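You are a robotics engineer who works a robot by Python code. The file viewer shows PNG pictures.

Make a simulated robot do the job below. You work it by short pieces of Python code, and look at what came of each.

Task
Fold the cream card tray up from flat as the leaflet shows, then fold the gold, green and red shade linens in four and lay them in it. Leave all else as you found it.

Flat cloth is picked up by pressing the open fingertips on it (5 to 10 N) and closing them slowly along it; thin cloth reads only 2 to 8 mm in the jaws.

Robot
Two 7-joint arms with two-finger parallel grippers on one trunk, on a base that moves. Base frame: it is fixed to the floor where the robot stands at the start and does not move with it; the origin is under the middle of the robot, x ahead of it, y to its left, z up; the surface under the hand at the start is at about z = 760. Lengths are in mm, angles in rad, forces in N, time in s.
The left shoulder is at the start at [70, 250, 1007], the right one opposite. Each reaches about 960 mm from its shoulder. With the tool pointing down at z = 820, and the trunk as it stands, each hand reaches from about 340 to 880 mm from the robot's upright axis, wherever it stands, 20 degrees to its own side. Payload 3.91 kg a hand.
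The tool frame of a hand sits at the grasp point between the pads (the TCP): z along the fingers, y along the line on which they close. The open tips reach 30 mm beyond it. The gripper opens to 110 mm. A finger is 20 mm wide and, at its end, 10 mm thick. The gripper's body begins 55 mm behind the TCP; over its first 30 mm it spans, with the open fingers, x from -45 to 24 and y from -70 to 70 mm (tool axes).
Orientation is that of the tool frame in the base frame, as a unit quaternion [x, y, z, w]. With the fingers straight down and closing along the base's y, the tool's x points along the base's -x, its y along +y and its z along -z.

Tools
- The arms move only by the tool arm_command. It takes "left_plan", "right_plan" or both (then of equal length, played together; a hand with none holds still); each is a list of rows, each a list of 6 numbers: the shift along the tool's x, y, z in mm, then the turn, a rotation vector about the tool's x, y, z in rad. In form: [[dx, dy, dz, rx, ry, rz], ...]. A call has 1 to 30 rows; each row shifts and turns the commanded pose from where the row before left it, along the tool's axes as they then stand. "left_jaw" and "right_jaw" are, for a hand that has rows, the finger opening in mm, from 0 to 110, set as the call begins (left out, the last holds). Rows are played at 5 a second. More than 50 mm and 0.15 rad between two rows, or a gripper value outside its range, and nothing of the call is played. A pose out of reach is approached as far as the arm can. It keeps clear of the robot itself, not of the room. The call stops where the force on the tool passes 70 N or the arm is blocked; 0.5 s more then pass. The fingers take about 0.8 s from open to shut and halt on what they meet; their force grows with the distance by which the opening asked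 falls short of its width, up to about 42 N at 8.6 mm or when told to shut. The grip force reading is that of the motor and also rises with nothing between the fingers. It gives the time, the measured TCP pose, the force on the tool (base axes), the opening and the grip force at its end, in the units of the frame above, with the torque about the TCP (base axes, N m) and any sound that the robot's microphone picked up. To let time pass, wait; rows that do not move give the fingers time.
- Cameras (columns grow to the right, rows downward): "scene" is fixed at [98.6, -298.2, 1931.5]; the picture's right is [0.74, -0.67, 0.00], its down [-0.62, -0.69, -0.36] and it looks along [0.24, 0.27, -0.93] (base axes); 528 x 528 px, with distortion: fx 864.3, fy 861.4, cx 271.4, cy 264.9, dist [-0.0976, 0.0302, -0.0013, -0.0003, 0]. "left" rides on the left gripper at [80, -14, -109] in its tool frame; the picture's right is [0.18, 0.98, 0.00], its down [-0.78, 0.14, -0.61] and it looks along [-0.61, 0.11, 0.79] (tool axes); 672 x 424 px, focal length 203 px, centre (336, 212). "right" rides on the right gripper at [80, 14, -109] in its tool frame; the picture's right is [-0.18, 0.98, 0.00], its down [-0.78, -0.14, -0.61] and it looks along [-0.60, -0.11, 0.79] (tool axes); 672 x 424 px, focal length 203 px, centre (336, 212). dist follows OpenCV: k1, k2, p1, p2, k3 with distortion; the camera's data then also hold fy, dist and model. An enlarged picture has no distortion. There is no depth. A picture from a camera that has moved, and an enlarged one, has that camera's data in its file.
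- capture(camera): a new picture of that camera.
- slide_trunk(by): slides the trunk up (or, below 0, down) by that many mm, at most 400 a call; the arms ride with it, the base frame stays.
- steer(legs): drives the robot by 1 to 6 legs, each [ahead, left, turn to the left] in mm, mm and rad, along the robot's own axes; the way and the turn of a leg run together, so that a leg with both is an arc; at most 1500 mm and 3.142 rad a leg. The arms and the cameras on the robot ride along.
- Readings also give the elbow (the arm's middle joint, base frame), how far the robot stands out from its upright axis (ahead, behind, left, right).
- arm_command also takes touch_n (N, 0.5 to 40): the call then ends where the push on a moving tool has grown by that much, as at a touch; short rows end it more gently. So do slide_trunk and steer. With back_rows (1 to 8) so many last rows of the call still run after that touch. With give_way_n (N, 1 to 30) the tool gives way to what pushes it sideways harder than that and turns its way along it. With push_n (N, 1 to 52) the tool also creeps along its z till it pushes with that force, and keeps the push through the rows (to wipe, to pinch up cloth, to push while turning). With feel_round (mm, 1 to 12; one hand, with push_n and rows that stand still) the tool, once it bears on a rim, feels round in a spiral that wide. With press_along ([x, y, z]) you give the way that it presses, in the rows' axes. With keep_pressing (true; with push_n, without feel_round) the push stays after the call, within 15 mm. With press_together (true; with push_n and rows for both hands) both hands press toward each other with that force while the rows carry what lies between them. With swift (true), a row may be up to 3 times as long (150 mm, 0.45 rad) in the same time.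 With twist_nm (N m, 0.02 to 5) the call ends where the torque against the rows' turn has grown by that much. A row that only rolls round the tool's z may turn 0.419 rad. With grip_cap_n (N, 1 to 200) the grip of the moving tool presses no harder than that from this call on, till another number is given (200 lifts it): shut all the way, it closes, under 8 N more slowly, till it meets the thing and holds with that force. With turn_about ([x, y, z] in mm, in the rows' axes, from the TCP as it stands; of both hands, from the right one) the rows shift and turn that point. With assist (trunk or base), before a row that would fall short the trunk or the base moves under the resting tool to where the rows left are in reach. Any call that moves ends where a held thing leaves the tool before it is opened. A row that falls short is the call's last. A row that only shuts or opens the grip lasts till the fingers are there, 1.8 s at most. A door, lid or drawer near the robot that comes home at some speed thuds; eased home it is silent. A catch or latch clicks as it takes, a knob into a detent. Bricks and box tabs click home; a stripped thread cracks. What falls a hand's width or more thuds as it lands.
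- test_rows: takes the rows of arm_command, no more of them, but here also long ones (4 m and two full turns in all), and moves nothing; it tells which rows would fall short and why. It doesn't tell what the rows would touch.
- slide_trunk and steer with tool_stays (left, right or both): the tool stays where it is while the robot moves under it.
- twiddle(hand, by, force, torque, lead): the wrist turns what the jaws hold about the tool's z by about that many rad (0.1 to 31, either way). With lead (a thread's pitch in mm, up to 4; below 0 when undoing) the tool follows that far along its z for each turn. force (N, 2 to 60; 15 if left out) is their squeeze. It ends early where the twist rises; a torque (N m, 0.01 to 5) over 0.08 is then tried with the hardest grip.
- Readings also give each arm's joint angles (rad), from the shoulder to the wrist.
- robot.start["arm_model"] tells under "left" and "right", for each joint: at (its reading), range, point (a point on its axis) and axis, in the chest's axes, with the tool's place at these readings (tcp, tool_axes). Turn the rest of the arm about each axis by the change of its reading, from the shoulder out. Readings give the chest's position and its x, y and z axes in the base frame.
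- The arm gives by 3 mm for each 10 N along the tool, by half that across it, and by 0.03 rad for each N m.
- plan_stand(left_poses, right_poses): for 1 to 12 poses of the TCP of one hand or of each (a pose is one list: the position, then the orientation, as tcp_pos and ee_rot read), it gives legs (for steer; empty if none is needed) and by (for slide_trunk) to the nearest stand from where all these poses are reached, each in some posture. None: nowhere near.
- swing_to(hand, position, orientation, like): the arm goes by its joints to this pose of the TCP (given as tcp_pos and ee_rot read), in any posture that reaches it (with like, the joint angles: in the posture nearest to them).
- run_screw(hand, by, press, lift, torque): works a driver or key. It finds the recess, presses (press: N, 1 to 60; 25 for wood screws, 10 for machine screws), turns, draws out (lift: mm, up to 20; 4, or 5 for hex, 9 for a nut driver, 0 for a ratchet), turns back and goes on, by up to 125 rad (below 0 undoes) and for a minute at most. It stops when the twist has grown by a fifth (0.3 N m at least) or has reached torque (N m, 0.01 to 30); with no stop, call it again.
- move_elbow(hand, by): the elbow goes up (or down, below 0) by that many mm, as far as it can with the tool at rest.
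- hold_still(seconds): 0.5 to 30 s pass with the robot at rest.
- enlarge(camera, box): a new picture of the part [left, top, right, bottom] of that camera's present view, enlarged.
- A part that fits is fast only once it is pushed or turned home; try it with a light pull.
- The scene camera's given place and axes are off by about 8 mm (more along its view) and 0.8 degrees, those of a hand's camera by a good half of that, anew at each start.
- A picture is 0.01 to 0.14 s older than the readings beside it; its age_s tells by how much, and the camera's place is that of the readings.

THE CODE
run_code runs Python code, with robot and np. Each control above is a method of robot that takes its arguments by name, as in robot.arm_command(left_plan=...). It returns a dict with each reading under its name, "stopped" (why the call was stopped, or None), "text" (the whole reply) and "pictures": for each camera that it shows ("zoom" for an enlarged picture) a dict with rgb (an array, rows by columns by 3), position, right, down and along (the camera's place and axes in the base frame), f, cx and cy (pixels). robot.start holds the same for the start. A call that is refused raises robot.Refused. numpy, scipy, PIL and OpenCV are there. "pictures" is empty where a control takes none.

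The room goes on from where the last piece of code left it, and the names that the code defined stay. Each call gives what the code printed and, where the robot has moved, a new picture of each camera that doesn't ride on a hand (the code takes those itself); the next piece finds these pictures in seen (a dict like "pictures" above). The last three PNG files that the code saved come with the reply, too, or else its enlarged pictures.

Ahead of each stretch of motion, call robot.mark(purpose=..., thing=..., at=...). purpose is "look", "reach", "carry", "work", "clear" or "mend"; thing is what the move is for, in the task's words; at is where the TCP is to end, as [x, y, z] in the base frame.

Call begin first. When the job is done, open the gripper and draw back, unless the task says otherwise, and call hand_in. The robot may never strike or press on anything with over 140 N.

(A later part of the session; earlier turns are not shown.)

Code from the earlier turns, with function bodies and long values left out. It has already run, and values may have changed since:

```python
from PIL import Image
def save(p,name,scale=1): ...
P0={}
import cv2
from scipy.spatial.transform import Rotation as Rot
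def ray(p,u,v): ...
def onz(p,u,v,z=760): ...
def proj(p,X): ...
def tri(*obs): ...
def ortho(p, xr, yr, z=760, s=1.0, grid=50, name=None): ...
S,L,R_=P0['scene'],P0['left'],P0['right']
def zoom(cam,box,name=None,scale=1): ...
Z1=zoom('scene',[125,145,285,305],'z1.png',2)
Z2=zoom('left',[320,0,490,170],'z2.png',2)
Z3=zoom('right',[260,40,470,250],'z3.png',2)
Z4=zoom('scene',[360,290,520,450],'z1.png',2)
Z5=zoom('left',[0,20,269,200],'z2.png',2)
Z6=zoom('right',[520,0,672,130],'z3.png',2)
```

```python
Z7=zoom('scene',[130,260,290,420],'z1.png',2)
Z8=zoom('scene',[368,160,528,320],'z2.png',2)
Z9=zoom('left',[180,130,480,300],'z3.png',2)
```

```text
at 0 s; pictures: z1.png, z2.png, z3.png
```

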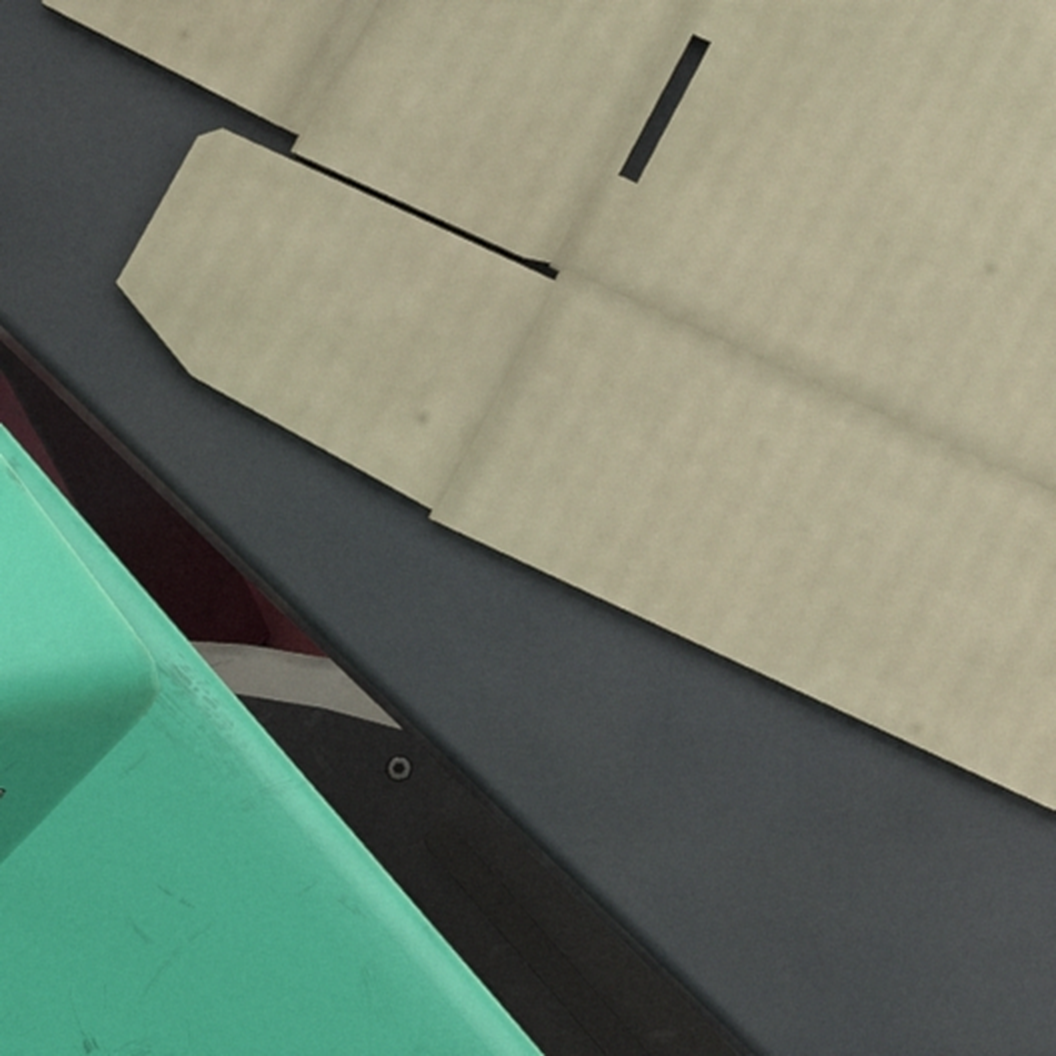

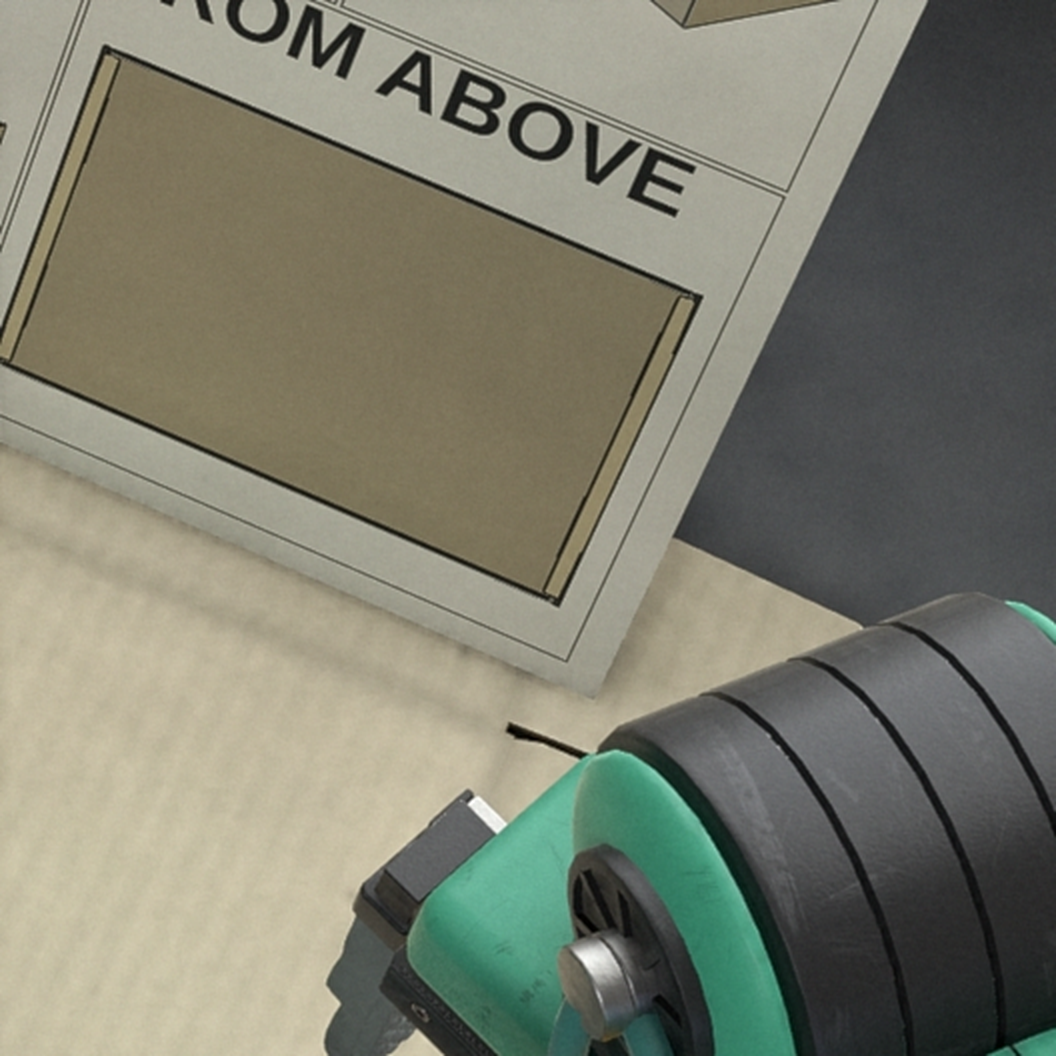

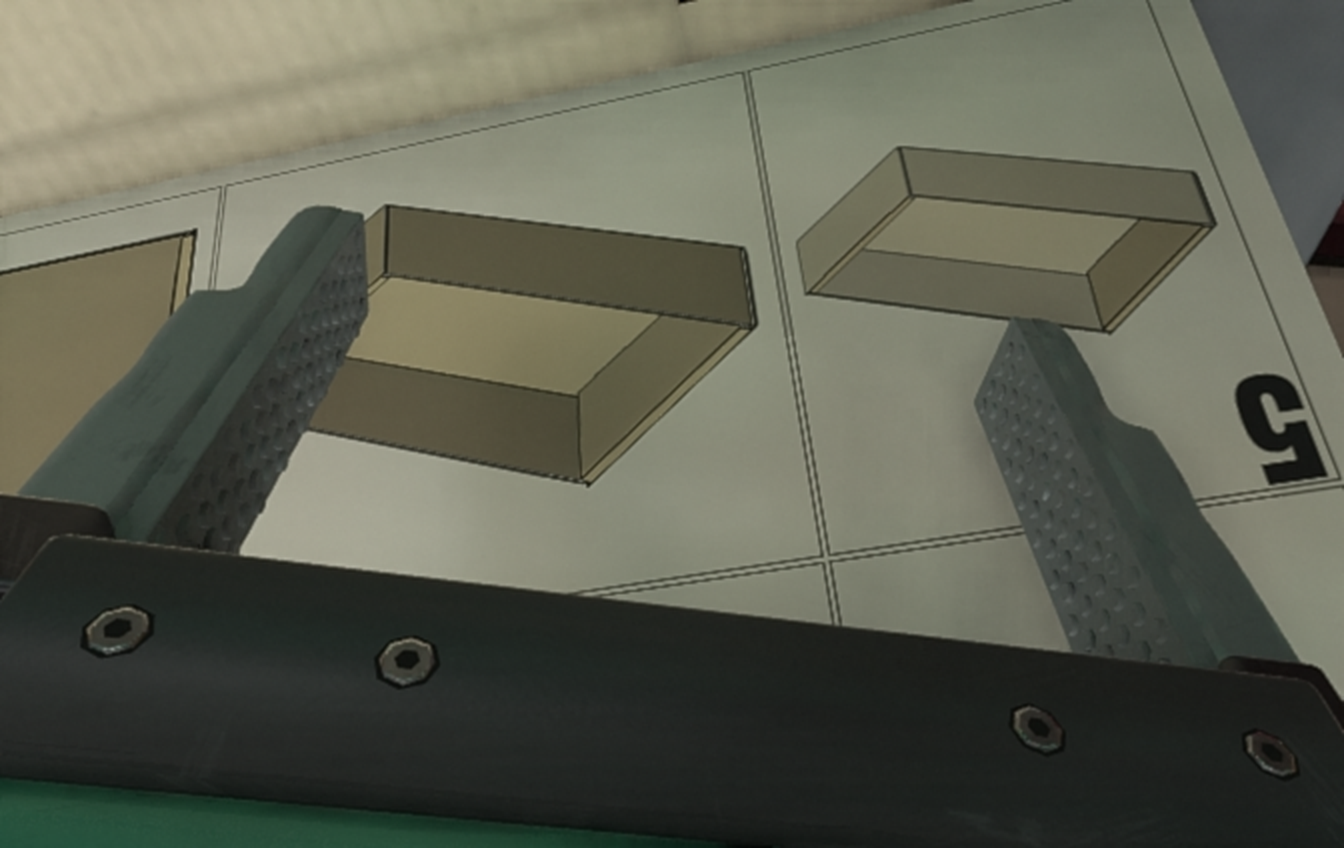

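```python
from scipy.optimize import least_squares
ST=robot.start
def pose(r,h): return np.array(r[h+'_tcp_pos'],float),Rot.from_quat(r[h+'_ee_rot']).as_matrix()
TP0={h:pose(ST,h) for h in ['left','right']}
def half(u,v): return (u+0.5)/2-0.5,(v+0.5)/2-0.5
Zs={'Z1':(Z1,'scene'),'Z2':(Z2,'left'),'Z3':(Z3,'right'),'Z4':(Z4,'scene'),'Z5':(Z5,'left'),'Z6':(Z6,'right'),'Z7':(Z7,'scene'),'Z8':(Z8,'scene'),'Z9':(Z9,'left'),'R':(P0['right'],'right'),'L':(P0['left'],'left'),'S':(P0['scene'],'scene')}
obs={
'LF_of':[('Z1',917,433),('Z2',267,475),('Z6',1257,367)],
'LF_if':[('Z1',934,439),('Z2',247,480),('Z6',1220,385)],
'LF_in':[('Z1',863,574),('Z2',198,270),('Z6',1281,134)],
'LF_on':[('Z1',846,567),('Z2',220,265),('Z6',1322,110)],
'spk1':[('Z1',945,659),('Z2',54,240),('Z5',1324,132),('Z6',1073,180)],
'spk2':[('Z2',30,532),('Z5',1302,408),('Z6',840,573)],
'spk3':[('Z5',608,56),('Z3',1137,132)],
'RN_on':[('Z4',271,501),('Z3',696,236)],
'RN_in':[('Z4',253,493),('Z3',710,227)],
'RN_if':[('Z4',318,344),('Z3',761,337),('Z5',135,163)],
'RN_of':[('Z4',336,351),('Z3',749,345),('Z5',120,170)],
'RF_in':[('Z3',833,488),('Z5',410,468)],
'RF_on':[('Z3',821,493),('Z5',397,472)],
'nLF':[('Z1',962,331),('Z2',305,605),('Z6',1224,528)],
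'nRN':[('Z4',229,622),('Z3',642,147)],
'nRF':[('Z8',510,722),('Z5',607,708)],
'iLF':[('Z1',429,139),('Z2',913,412)],
'oLF':[('Z1',699,225),('Z2',593,528)],
'eLF1':[('Z1',642,193),('Z2',666,517)],
'eLF2':[('Z1',634,174),('Z2',686,533)],
'spkI':[('Z1',498,405),('Z2',686,144)],
'iRN':[('Z4',836,851),('Z3',316,431)],
'iRF':[('Z5',205,773),('Z3',583,747)],
'sRN':[('Z4',531,731),('Z3',467,305)],
'sRF':[('Z5',398,737),('Z3',719,688)],
'eRN1':[('Z4',592,787),('Z3',414,319)],
'eRN2':[('Z4',603,811),('Z3',397,315)],
'eRN3':[('Z4',537,975),('Z3',313,198)],
'eRN4':[('Z4',402,973),('Z3',349,99)],
'wRN':[('Z4',119,874),('R',657,34)],
'eRF1':[('Z5',358,773),('Z3',695,717)],
'eRF2':[('Z5',358,789),('Z3',692,729)],
'lfBL':[('Z1',519,69),('Z2',854,551)],
'lfFL':[('Z1',556,60),('Z2',821,583)],
'lfFR':[('Z8',568,661),('Z5',612,771),('Z3',882,667)],
'lfA':[('Z8',558,604),('Z5',620,807)],
'lfB':[('Z8',106,46),('R',1143,449)],
'lfC':[('Z5',1055,714),('Z3',1312,514),('Z9',197,230)],
'lfD':[('Z8',702,296),('L',222,511)],
'lfE':[('Z8',788,192),('L',193,571)],
}
floor=['LF_of','LF_if','LF_in','LF_on','spk1','spk2','spk3','RN_on','RN_in','RN_if','RN_of','RF_in','RF_on','nLF','nRN','nRF']
# tool-frame points
tobs=[('left','Z9',362,214,(10,-55,30)),('left','Z9',367,313,(-10,-55,30)),('left','Z9',1012,319,(10,55,30)),('left','Z9',974,402,(-10,55,30)),
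('right','Z3',248,590,(10,-55,30)),('right','Z3',290,668,(-10,-55,30)),('right','Z3',862,487,(10,55,30)),('right','Z3',856,582,(-10,55,30))]
for h,z,u,v,pt in tobs:
    p,Rm=TP0[h]; print(h,np.round(proj(Zs[z][0],p+Rm@np.array(pt))*2+0.5),u,v)
scr=[('left','Z9',118,630,0),('left','Z9',407,661,1),('left','Z9',1038,728,2),('left','Z9',1270,753,3),
('right','R',386,574,0),('right','R',499,562,1),('right','R',806,527,2),('right','R',949,511,3),
('right','Z4',854,540,0),('right','Z4',766,451,1),('right','Z4',555,241,2),('right','Z4',470,157,3)]
def adj(p,c):
    # c: 3 rot (camera axes), 3 shift (camera axes)
    M=np.stack([p['right'],p['down'],p['along']],1); U,_,Vt=np.linalg.svd(M); M=U@Vt
    M2=M@Rot.from_rotvec(c[:3]).as_matrix()
    q=dict(p); q['right'],q['down'],q['along']=M2[:,0],M2[:,1],M2[:,2]; q['position']=np.array(p['position'])+M@c[3:6]
    return q
names=list(obs)
X0=np.array([onz(Zs[obs[n][0][0]][0],*half(*obs[n][0][1:]),z=765) for n in names])
def unpack(x):
    C={'scene':x[0:6],'left':x[6:12],'right':x[12:18]}; off={'scene':np.zeros(3),'left':x[18:21],'right':x[21:24]}
    return C,off,x[24],x[25:29],x[29:32],x[32:].reshape(-1,3)
def angres(p,X,u,v,sig):
    return (proj(p,X)-np.array(half(u,v)))/sig
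def res(x):
    C,off,zf,sc,ft,X=unpack(x); r=[]
    Q={k:adj(p,C[c]) for k,(p,c) in Zs.items()}
    for n,Xi in zip(names,X):
        for z,u,v in obs[n]:
            r+=list(angres(Q[z],Xi-off[Zs[z][1]],u,v,0.7))
        if n in floor: r.append((Xi[2]-zf)/0.3)
    for h,z,u,v,pt in tobs:
        p,Rm=TP0[h]; pt=np.array([np.sign(pt[0])*ft[0],np.sign(pt[1])*ft[1],ft[2]]); r+=list(angres(Q[z],p+Rm@pt,u,v,1.5))
    for h,z,u,v,i in scr:
        p,Rm=TP0[h]; pt=np.array([sc[0],[-sc[2],-sc[3],sc[3],sc[2]][i],sc[1]])
        r+=list(angres(Q[z],p+Rm@pt+off[h]-off[Zs[z][1]],u,v,1.0))
    r+=list(C['scene'][:3]/0.009)+list(C['scene'][3:]/np.array([5,5,9]))
    for h in ['left','right']:
        r+=list(C[h][:3]/0.006)+list(C[h][3:]/3)+list(off[h]/2.5)
    r.append((zf-763)/5); r+=list((ft-np.array([10,55,30]))/0.7)
    return np.array(r)
x0=np.concatenate([np.zeros(24),[763],[24,-60,55,33],[10,55,30],X0.ravel()])
sol=least_squares(res,x0,loss='soft_l1')
C,off,zf,sc,ft,X=unpack(sol.x)
np.set_printoptions(precision=2,suppress=True,linewidth=160)
print(sol.cost,len(sol.fun),np.abs(sol.fun).max())
for k in C: print(k,np.degrees(C[k][:3]),C[k][3:],off[k])
print(zf,sc,ft)
PT=dict(zip(names,X))
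for n in names: print(n,PT[n])
```

```text
left [376. 185.] 362 214
left [380. 290.] 367 313
left [1013.  289.] 1012 319
left [972. 379.] 974 402
right [266. 588.] 248 590
right [303. 670.] 290 668
right [844. 493.] 862 487
right [840. 588.] 856 582
20.737079756771212 268 1.9710706400410976
scene [ 0.05 -0.9  -0.37] [-2.54 -1.04  1.35] [0. 0. 0.]
left [ 0.17 -0.35  0.08] [ 1.73 -3.9  -0.65] [ 0.95 -0.32  0.54]
right [-0.21  0.21  0.08] [-0.6  -0.67  4.66] [-0.67 -0.27 -1.66]
767.7544613028882 [ 24.71 -65.4   45.58  25.01] [ 9.62 56.38 29.88]
LF_of [432.25 122.62 767.87]
LF_if [433.99 118.64 767.83]
LF_in [400.51 104.43 767.72]
LF_on [398.72 108.49 767.72]
spk1 [400.71  76.86 767.9 ]
spk2 [452.59  72.54 767.96]
spk3 [413.83 -61.19 767.71]
RN_on [ 417.4  -182.73  767.76]
RN_in [ 415.76 -178.8   767.76]
RN_if [ 449.38 -164.58  767.61]
RN_of [ 451.17 -168.32  767.67]
RF_in [ 504.75 -141.17  767.85]
RF_on [ 506.34 -144.99  767.73]
nLF [456.97 134.85 767.58]
nRN [ 392.61 -195.69  767.74]
nRF [ 566.21 -122.06  767.69]
iLF [397.04 252.93 768.68]
oLF [429.68 195.26 767.24]
eLF1 [424.63 209.7  768.85]
eLF2 [427.26 216.25 765.54]
spkI [366.15 190.73 767.66]
iRN [ 452.67 -313.61  768.38]
iRF [ 609.46 -247.25  768.79]
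sRN [ 423.77 -253.98  766.81]
sRF [ 587.08 -185.74  767.7 ]
eRN1 [ 424.19 -270.78  769.31]
eRN2 [ 422.35 -275.79  768.87]
eRN3 [ 388.09 -290.55  767.86]
eRN4 [ 367.61 -272.12  768.86]
wRN [ 338.95 -218.31  763.92]
eRF1 [ 597.97 -197.21  772.72]
eRF2 [ 603.24 -199.05  773.77]
lfBL [423.08 251.46 772.77]
lfFL [430.06 246.05 775.75]
lfFR [ 582.77 -121.63  775.22]
lfA [ 586.13 -112.53  786.58]
lfB [574.46  29.06 861.46]
lfC [533.94  12.84 786.62]
lfD [626.58 -95.8  861.05]
lfE [643.35 -96.22 888.27]
at 0 s; pictures: none, as the robot has not moved
```

```python
CAL={k:v.copy() for k,v in C.items()}
def cal(p,c): return adj(p,CAL[c])
def cap(c): return cal(robot.capture(camera=c)['pictures'][c],c)
def zm(c,box,name=None,scale=2): return cal(zoom(c,box,name,scale),c)
def ortho2(p,c,ang,ur,vr,z=767.7,s=2.0,grid=20,name=None):
    # blank frame: u to the left, v away; picture up=+v, left=+u
    ev=np.array([np.cos(ang),np.sin(ang)]); eu=np.array([-np.sin(ang),np.cos(ang)])
    vs=np.arange(vr[1],vr[0],-1/s); us=np.arange(ur[1],ur[0],-1/s)
    V,U=np.meshgrid(vs,us,indexing='ij')
    XY=np.array(c)[:2]+V[...,None]*ev+U[...,None]*eu
    uv=proj(p,np.concatenate([XY,np.full(V.shape+(1,),z)],-1)).astype(np.float32)
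    im=cv2.remap(np.ascontiguousarray(p['rgb']),uv[...,0],uv[...,1],cv2.INTER_CUBIC)
    if grid:
        ov=im.copy()
        for x in np.arange(np.ceil(vr[0]/grid)*grid,vr[1],grid):
            r=int((vr[1]-x)*s); cv2.line(ov,(0,r),(im.shape[1],r),(0,0,255),1)
        for y in np.arange(np.ceil(ur[0]/grid)*grid,ur[1],grid):
            cc=int((ur[1]-y)*s); cv2.line(ov,(cc,0),(cc,im.shape[0]),(0,0,255),1)
        im=cv2.addWeighted(im,0.8,ov,0.2,0)
        for x in np.arange(np.ceil(vr[0]/grid)*grid,vr[1],grid):
            cv2.putText(im,str(int(x)),(2,int((vr[1]-x)*s)-2),0,0.35,(0,255,255),1)
        for y in np.arange(np.ceil(ur[0]/grid)*grid,ur[1],grid):
            cv2.putText(im,str(int(y)),(int((ur[1]-y)*s)+2,12),0,0.35,(0,255,255),1)
    if name: Image.fromarray(im).save(name)
    return im
c0=(PT['nLF']+PT['nRN'])/2; d=PT['nLF']-PT['nRF']; a0=np.arctan2(-d[0],d[1]); print(c0,np.degrees(a0))
def toB(X,c=c0,a=a0):
    D=np.asarray(X)[:2]-np.asarray(c)[:2]; return np.array([D@[-np.sin(a),np.cos(a)],D@[np.cos(a),np.sin(a)]])
for n in names: print(n,toB(PT[n]),end='; ')
Sc=cal(P0['scene'],'scene')
for nm,Z,u,v in [('iLN',Z1,73,762),('oLN',Z1,322,908),('LNof',Z1,726,794),('LNin',Z1,668,941),('tabF1',Z1,374,211),('tabF2',Z1,311,320),('tabFb',Z1,390,208),('eLN1',Z7,223,128),('eLN3',Z7,117,283),('eLN4',Z7,191,376),('wLN',Z7,429,518),('wLNe',Z7,1055,811),('wRN',Z4,119,874),('wRNb',Z4,0,820),('nLN',Z7,555,280)]:
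    print(nm,toB(onz(cal(Z,'scene'),*half(u,v),z=767.7)))
print('table edge',[onz(cal(Z7,'scene'),*half(u,v),z=765.7) for u,v in [(0,325),(330,655),(770,1050)]],[onz(Sc,*half(u,v),z=765.7) for u,v in [(715,1052),(112,447),(430,170)]])
ortho2(Sc,c0,a0,(-320,320),(-200,200),name='o1.png')
ortho(Sc,(150,900),(-500,400),z=765.7,s=1.2,name='o2.png')
ortho(cal(P0['right'],'right'),(150,1000),(-1000,100),z=765.7,s=1.1,name='o3.png')
```

```text
[424.79 -30.42 767.66] 23.034740001619614
LF_of [137.92  66.75]; LF_if [133.58  66.79]; LF_in [133.6   30.42]; LF_on [138.04  30.36]; spk1 [108.16  19.82]; spk2 [83.87 65.87]; spk3 [-24.02 -22.13]; RN_on [-137.27  -66.39]; RN_in [-133.01  -66.37]; RN_if [-133.08  -29.87]; RN_of [-137.23  -29.69]; RF_in [-133.21   30.25]; RF_on [-137.35   30.21]; nLF [139.5   94.28]; nRN [-139.5   -94.28]; nRF [-139.67   94.28]; iLF [271.62  85.33]; oLF [205.78  92.81]; eLF1 [221.04  93.81]; eLF2 [226.03  98.79]; spkI [226.47  32.56]; iRN [-271.52  -85.15]; iRF [-271.8   85.1]; sRN [-205.34  -88.41]; sRF [-206.44   88.58]; eRN1 [-220.96  -94.6 ]; eRN2 [-224.84  -98.26]; eRN3 [-225.03 -135.56]; eRN4 [-200.05 -147.19]; wRN [-139.31 -152.52]; eRF1 [-221.26   94.1 ]; eRF2 [-225.01   98.24]; lfBL [260.07 108.72]; lfFL [252.37 113.03]; lfFR [-145.75  109.7 ]; lfA [-138.69  116.35]; lfB [ -3.83 161.01]; lfC [ -2.9  117.38]; lfD [-139.12  160.12]; lfE [-146.07  175.39]; iLN [271.8  -84.78]
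oLN [205.91 -91.53]
LNof [137.91 -29.8 ]
LNin [134.04 -65.96]
tabF1 [274.85  63.95]
tabF2 [274.94  33.29]
tabFb [271.88  66.2 ]
eLN1 [221.62 -93.63]
eLN3 [ 225.52 -135.16]
eLN4 [ 200.91 -146.91]
wLN [ 139.76 -153.09]
wLNe [  -8.18 -153.33]
wRN [-139.19 -153.33]
wRNb [-112.4  -153.61]
nLN [139.73 -93.73]
table edge [array([187.35, 134.31, 765.7 ]), array([194.48,  29.54, 765.7 ]), array([209.59, -96.02, 765.7 ])] [array([ 225.44, -298.25,  765.7 ]), array([188.05, 313.65, 765.7 ]), array([518.91, 339.9 , 765.7 ])]
at 0 s; pictures: o1.png, o2.png, o3.png
```

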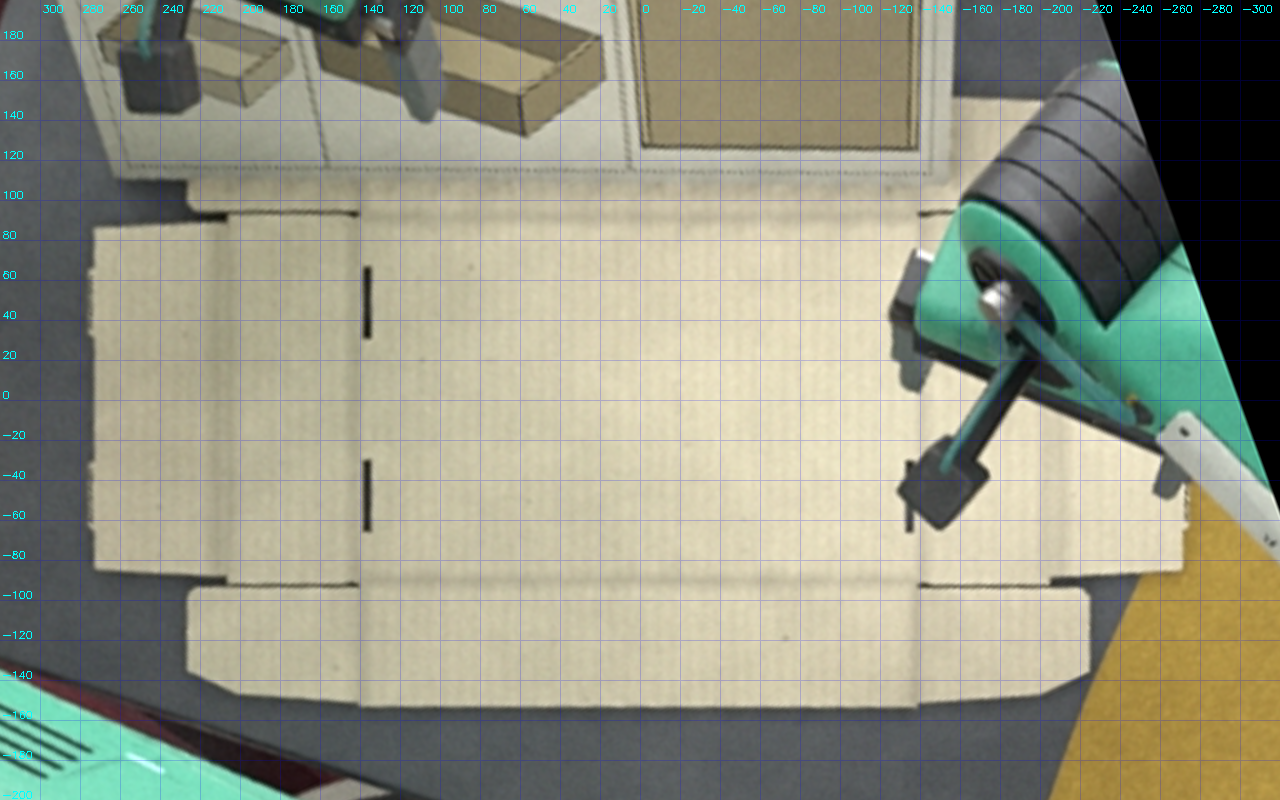

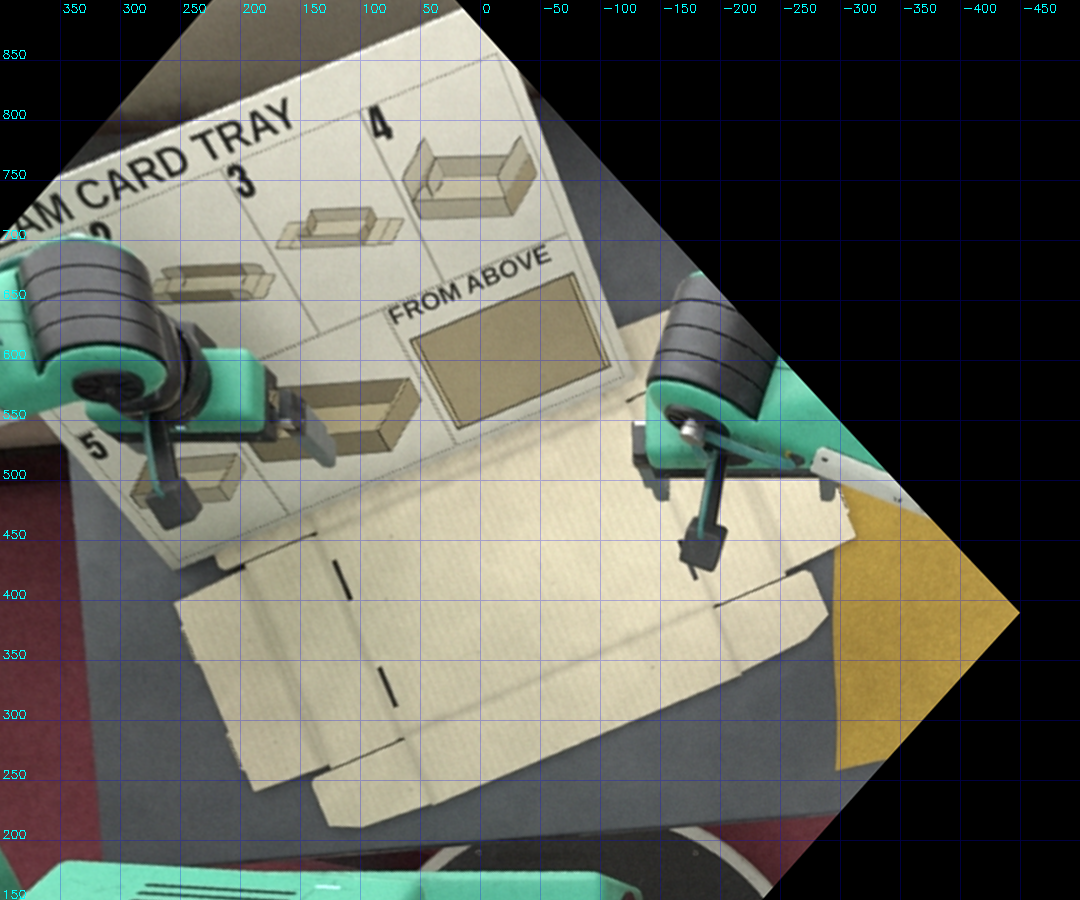

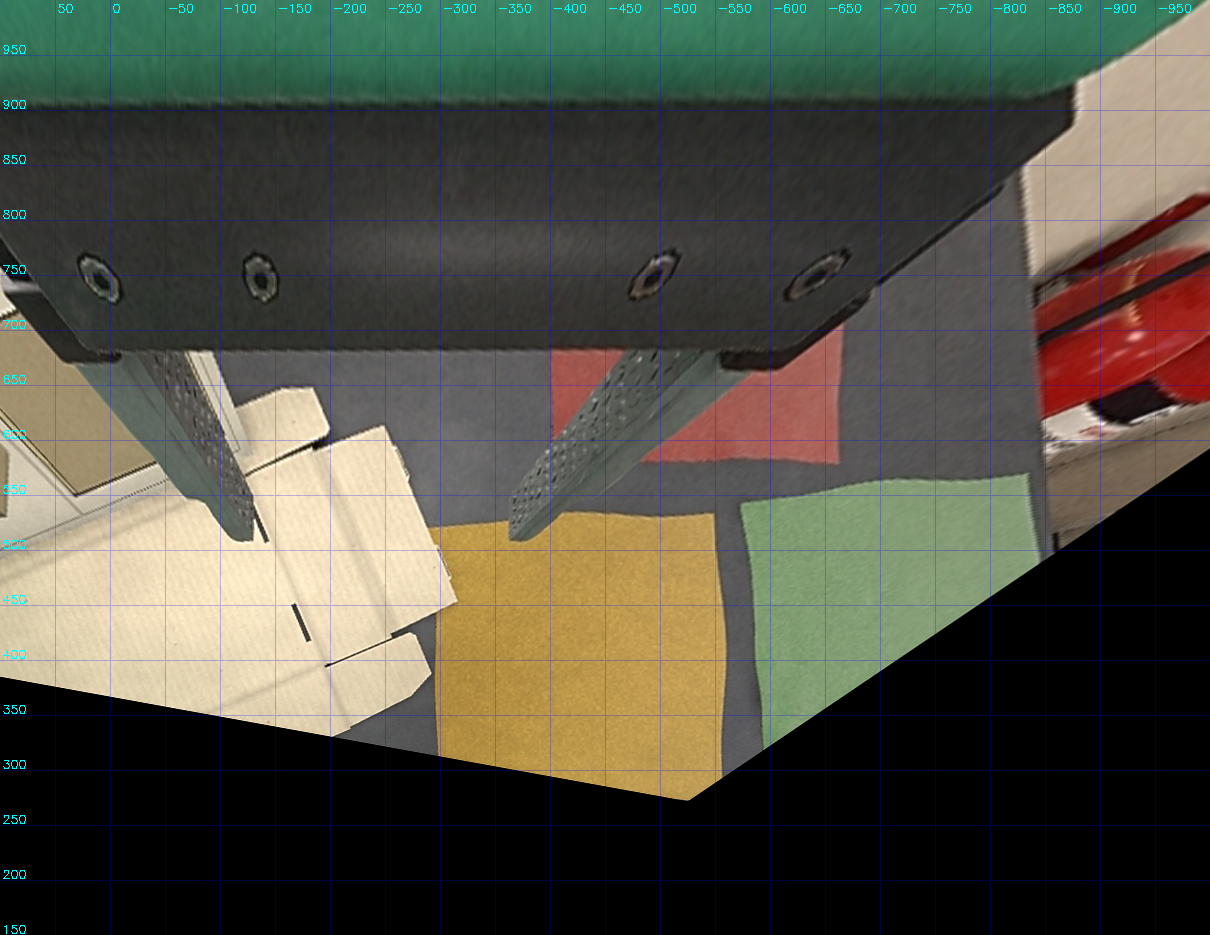

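```python
LAST=ST
def show(r,hs=('left','right')):
    global LAST
    LAST=r
    print('t',r['t'],'stopped',r['stopped'])
    for h in hs:
        print(' ',h,'pos',r[h+'_tcp_pos'],'F',r[h+'_ft_force'],'T',r[h+'_wrist_torque'],'w',r[h+'_grip_width'],'gf',r[h+'_grip_force'],'q',r[h+'_joint angles'])
    ex={k:v for k,v in r.items() if k not in ST and k not in('pictures',)}
    if ex: print(' ',ex)
robot.mark(purpose='reach',thing='cream card tray',at=[224,141,908])
r=robot.steer(legs=[[-220,-89,0.244]]); show(r); print(r['text'])
```

```text
t 2.1 stopped None
  left pos [222.1, 139.1, 908.3] F [-0.2, -0.2, 0.3] T [0.02, -0.02, 0.0] w 110.0 gf 0.1 q [1.679, 0.716, -1.435, 2.061, 1.745, -1.716, 1.368]
  right pos [279.9, -231.7, 938.7] F [-0.3, 0.1, -0.4] T [-0.02, -0.02, 0.0] w 110.0 gf 0.1 q [1.85, 0.965, -1.524, 2.175, -1.283, 1.71, -1.908]
t: 2.1
left_tcp_pos: [222.1, 139.1, 908.3]
left_ee_rot: [-0.123, 0.992, 0.0, -0.004]
left_ft_force: [-0.2, -0.2, 0.3]
left_wrist_torque: [0.02, -0.02, 0.0]
left_grip_width: 110.0
left_grip_force: 0.1
left_joint angles: [1.679, 0.716, -1.435, 2.061, 1.745, -1.716, 1.368]
left_elbow: [42.9, 459.0, 1044.0]
right_tcp_pos: [279.9, -231.7, 938.7]
right_ee_rot: [-0.12, 0.993, -0.003, -0.001]
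right_ft_force: [-0.3, 0.1, -0.4]
right_wrist_torque: [-0.02, -0.02, 0.0]
right_grip_width: 110.0
right_grip_force: 0.1
right_joint angles: [1.85, 0.965, -1.524, 2.175, -1.283, 1.71, -1.908]
right_elbow: [223.0, -592.9, 1074.9]
trunk travel left (down, up): [-442.0, 498.0]
robot x, y, heading: [-206.6, -115.1, 0.243]
stands out: [520.0, 290.0, 570.0, 640.0]
chest position: [-205.8, -115.3, 1006.9]
chest axes: [[0.9707, 0.2403, -0.003], [-0.2403, 0.9707, 0.0004], [0.003, 0.0003, 1.0]]
at 2 s; pictures: scene
```

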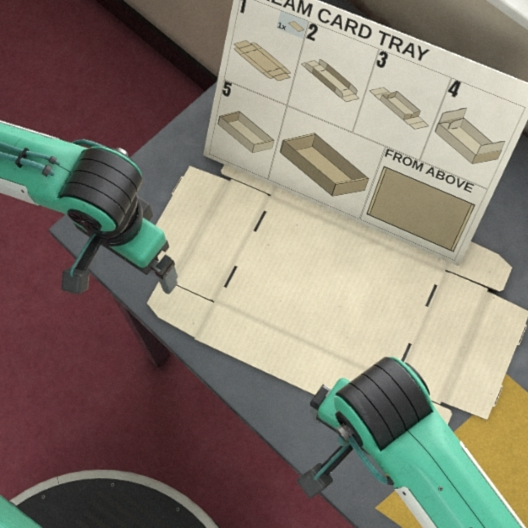

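```python
TP1={h:pose(r,h) for h in ['left','right']}
P1={c:robot.capture(camera=c)['pictures'][c] for c in ['scene','left','right']}
zoom('scene',[205,0,375,170],'z1.png',2)
save(P1['left'],'z2.png',2); save(P1['right'],'z3.png',2)
```

```text
at 2 s; pictures: z1.png, z2.png, z3.png
```

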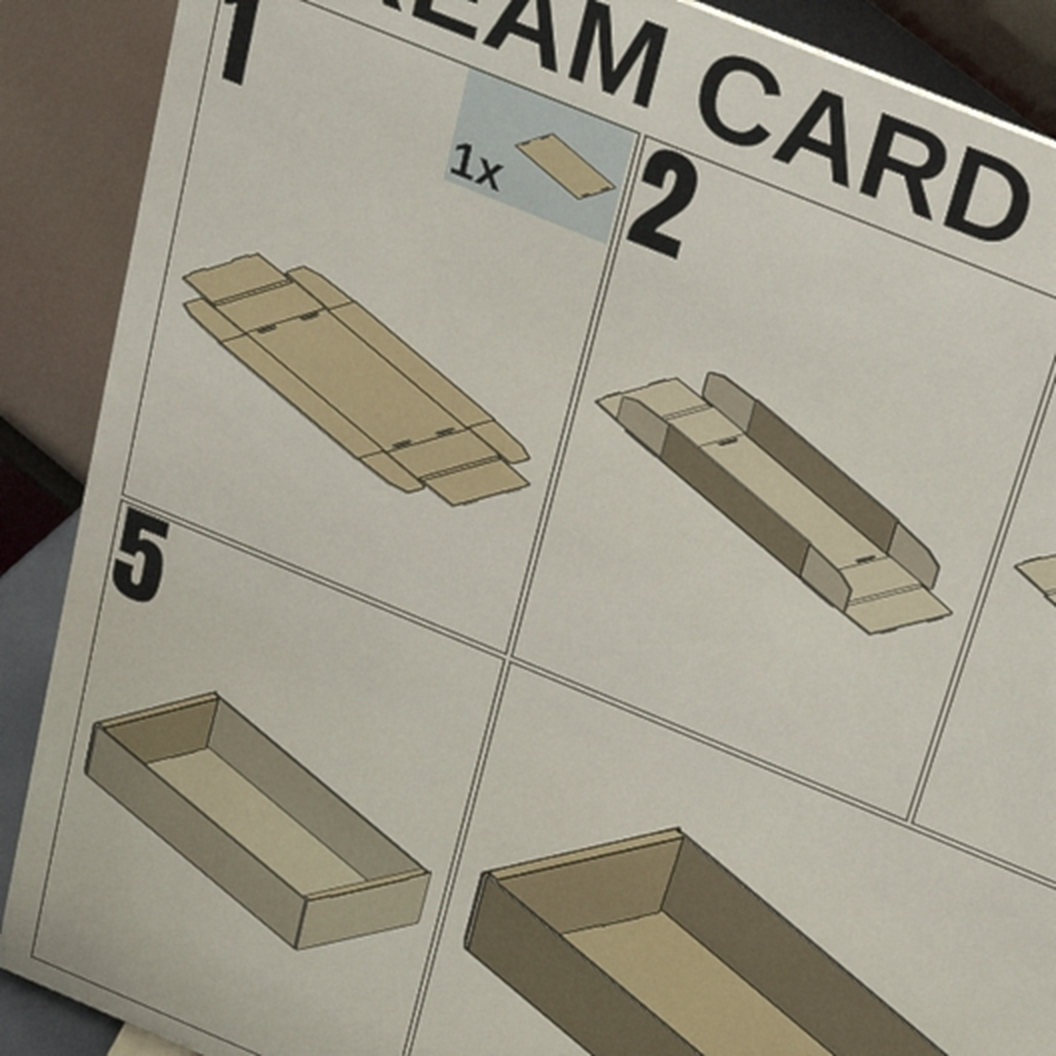

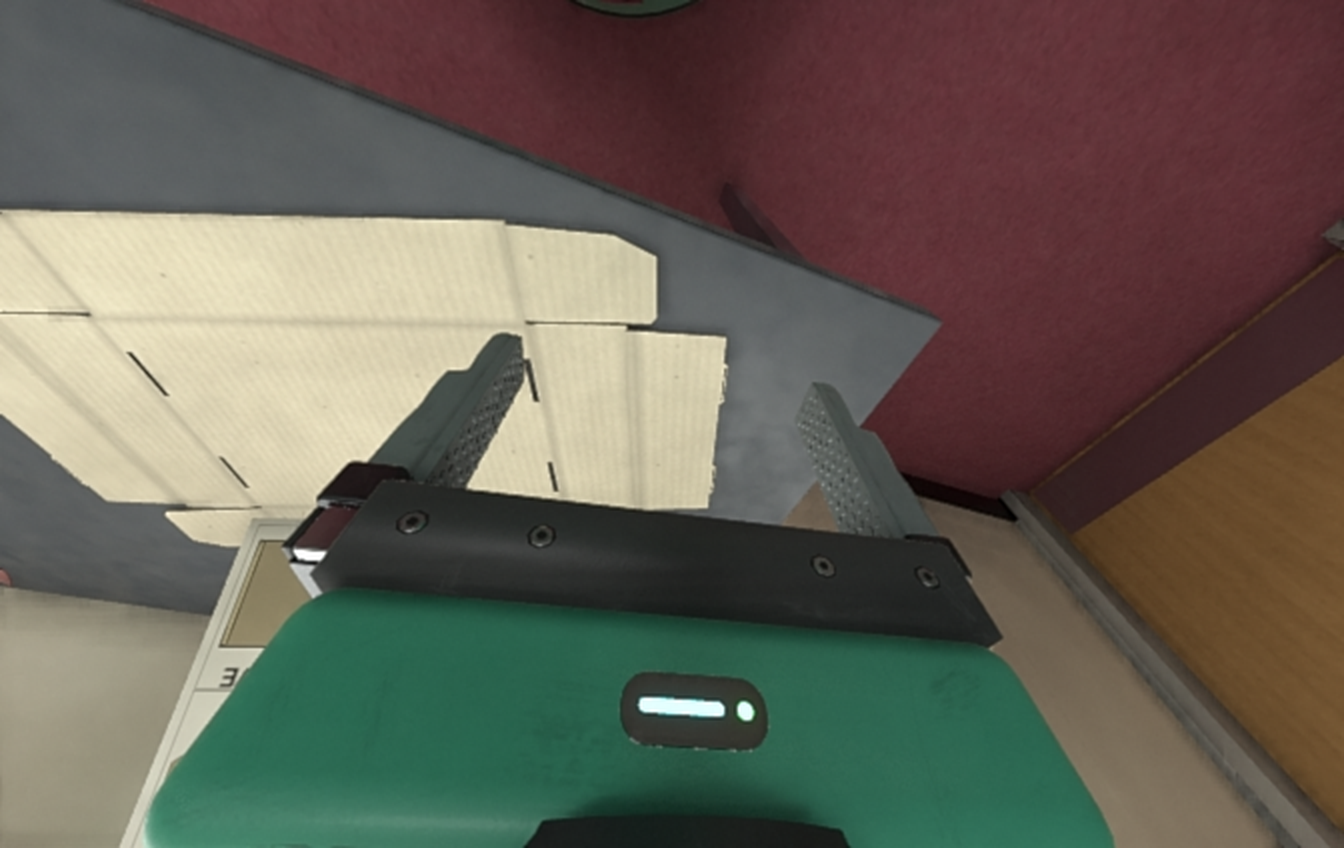

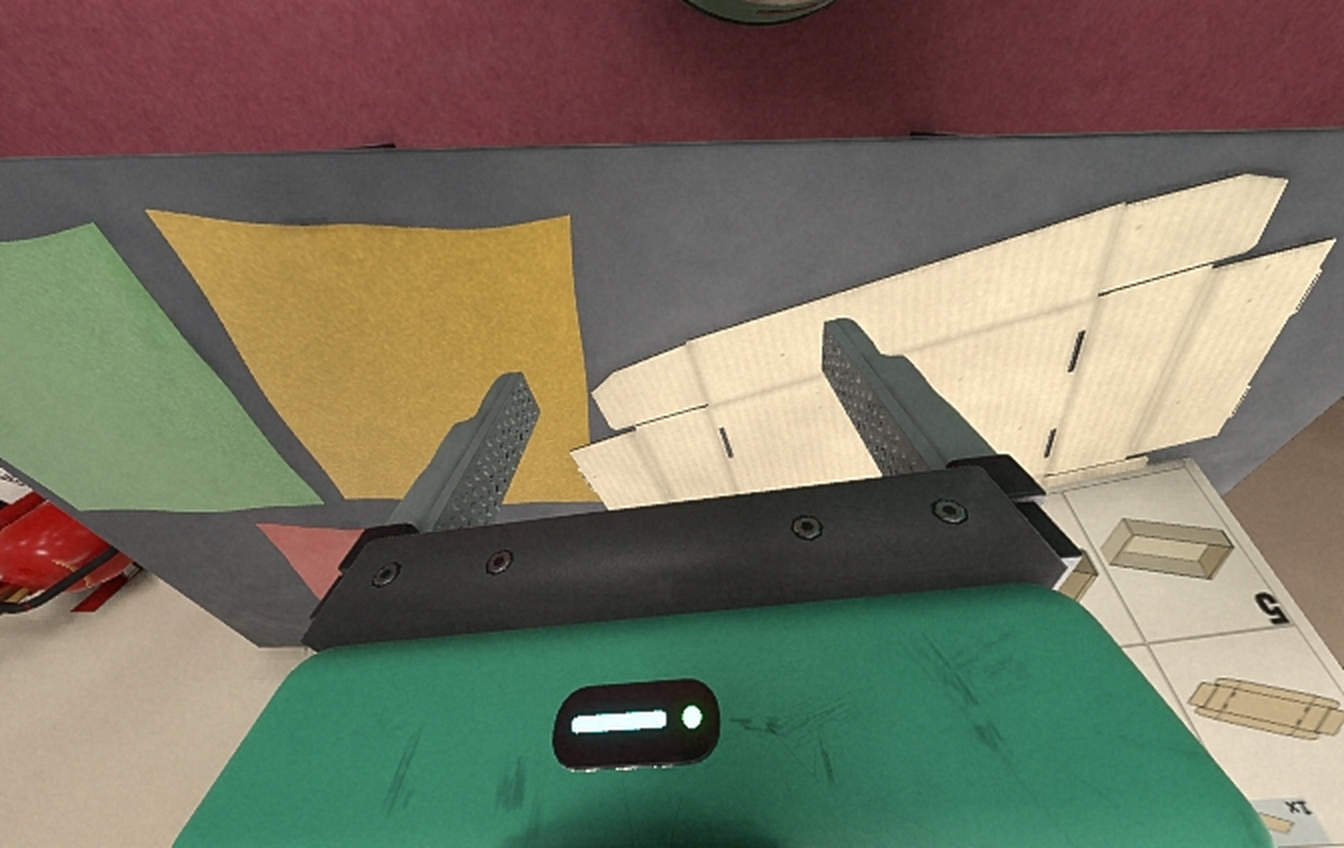

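```python
Y1=zoom('left',[0,90,200,280],'z1.png',2)
Y2=zoom('left',[220,95,420,265],'z2.png',2)
Y3=zoom('right',[460,75,672,250],'z3.png',2)
```

```text
at 2 s; pictures: z1.png, z2.png, z3.png
```

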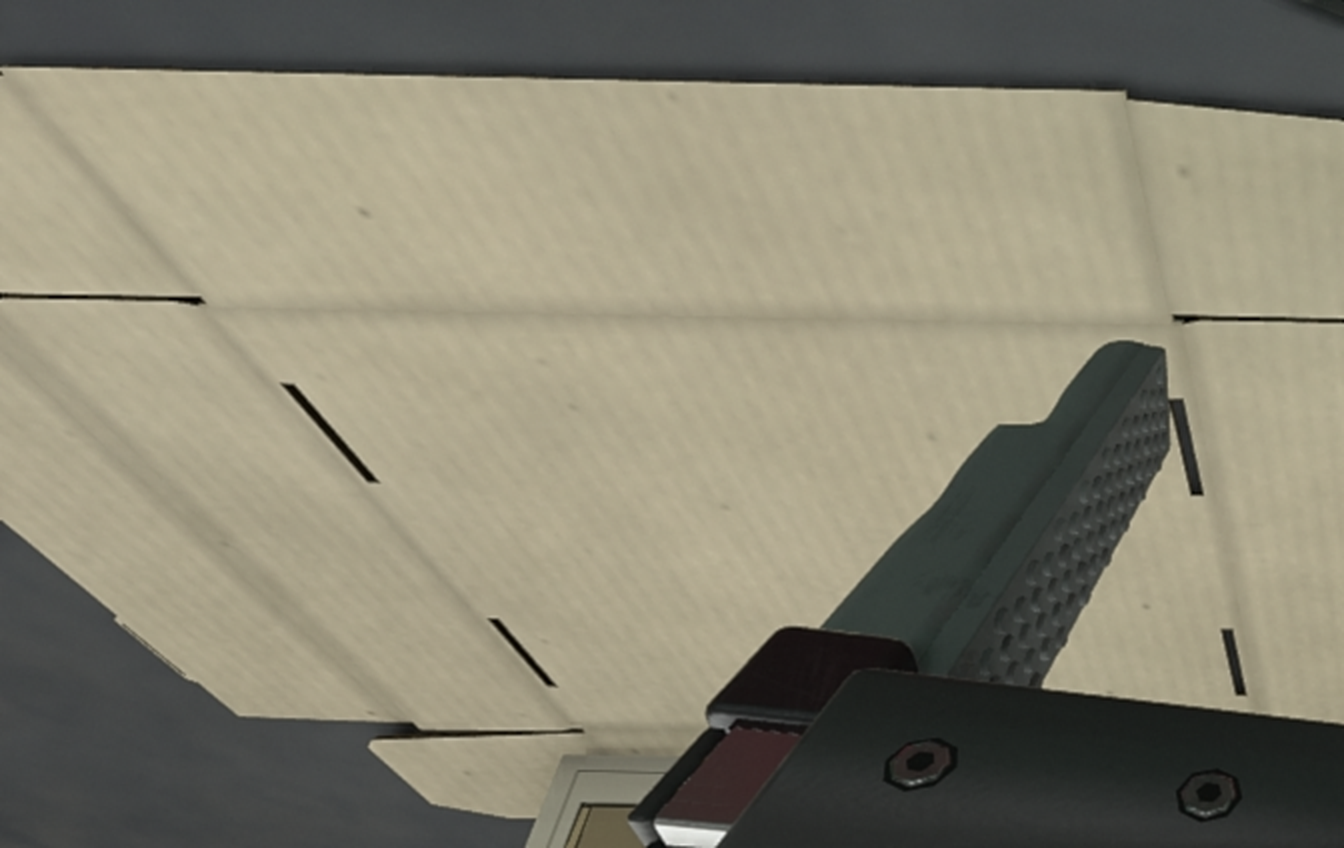

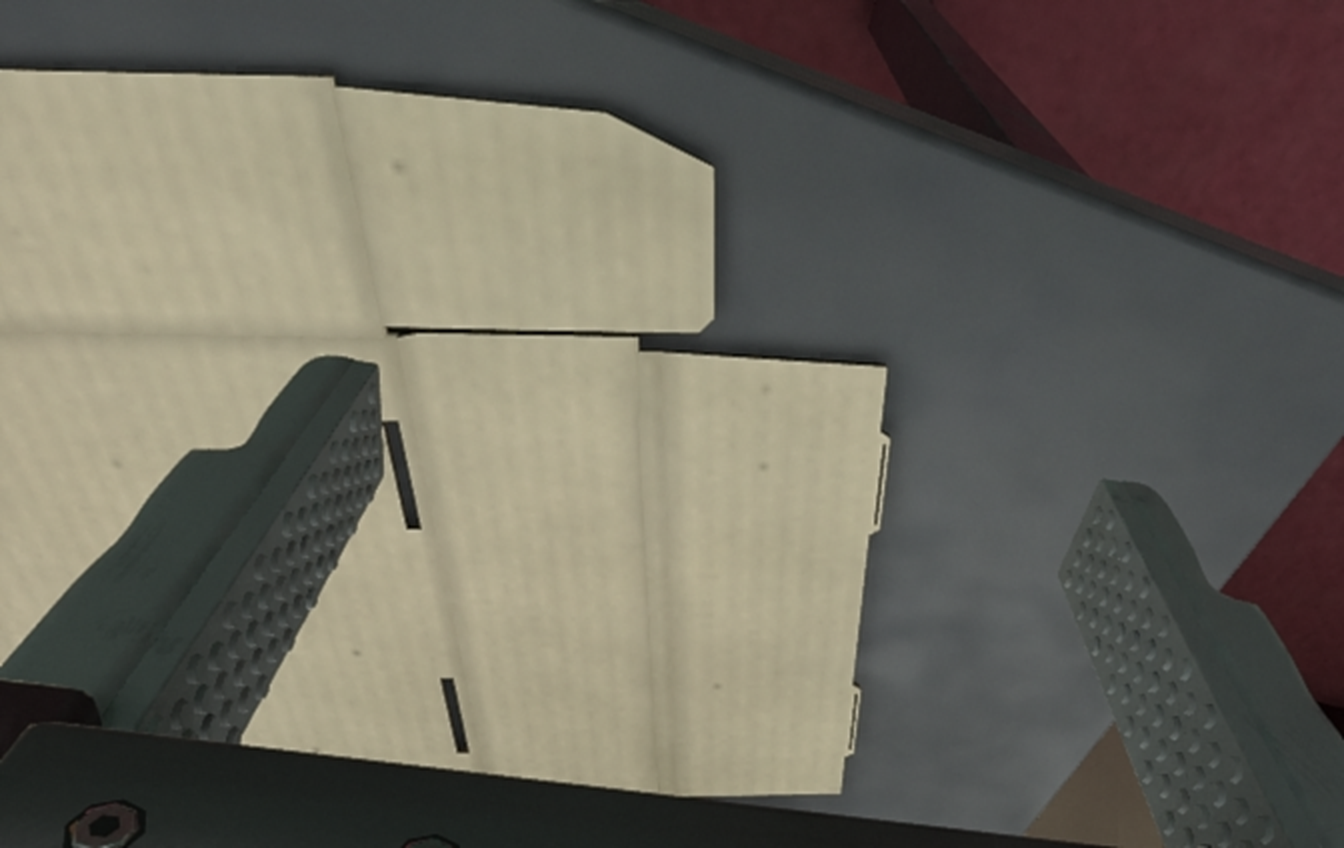

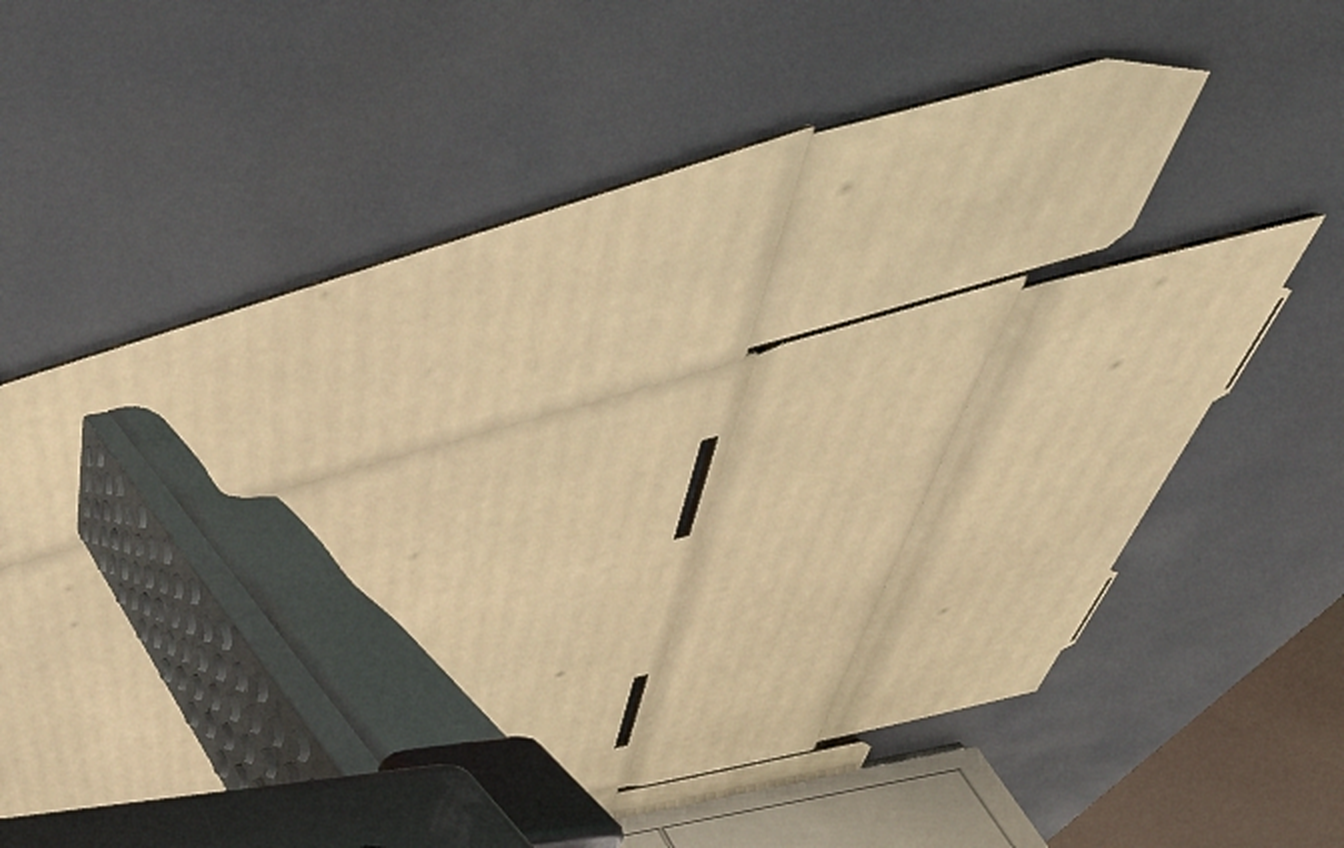

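```python
Y4=zoom('right',[270,150,430,260],'z1.png',2)
Y5=zoom('scene',[398,225,528,355],'z2.png',2)
Y6=zoom('right',[150,40,520,120],'z3.png',2)
```

```text
at 2 s; pictures: z1.png, z2.png, z3.png
```

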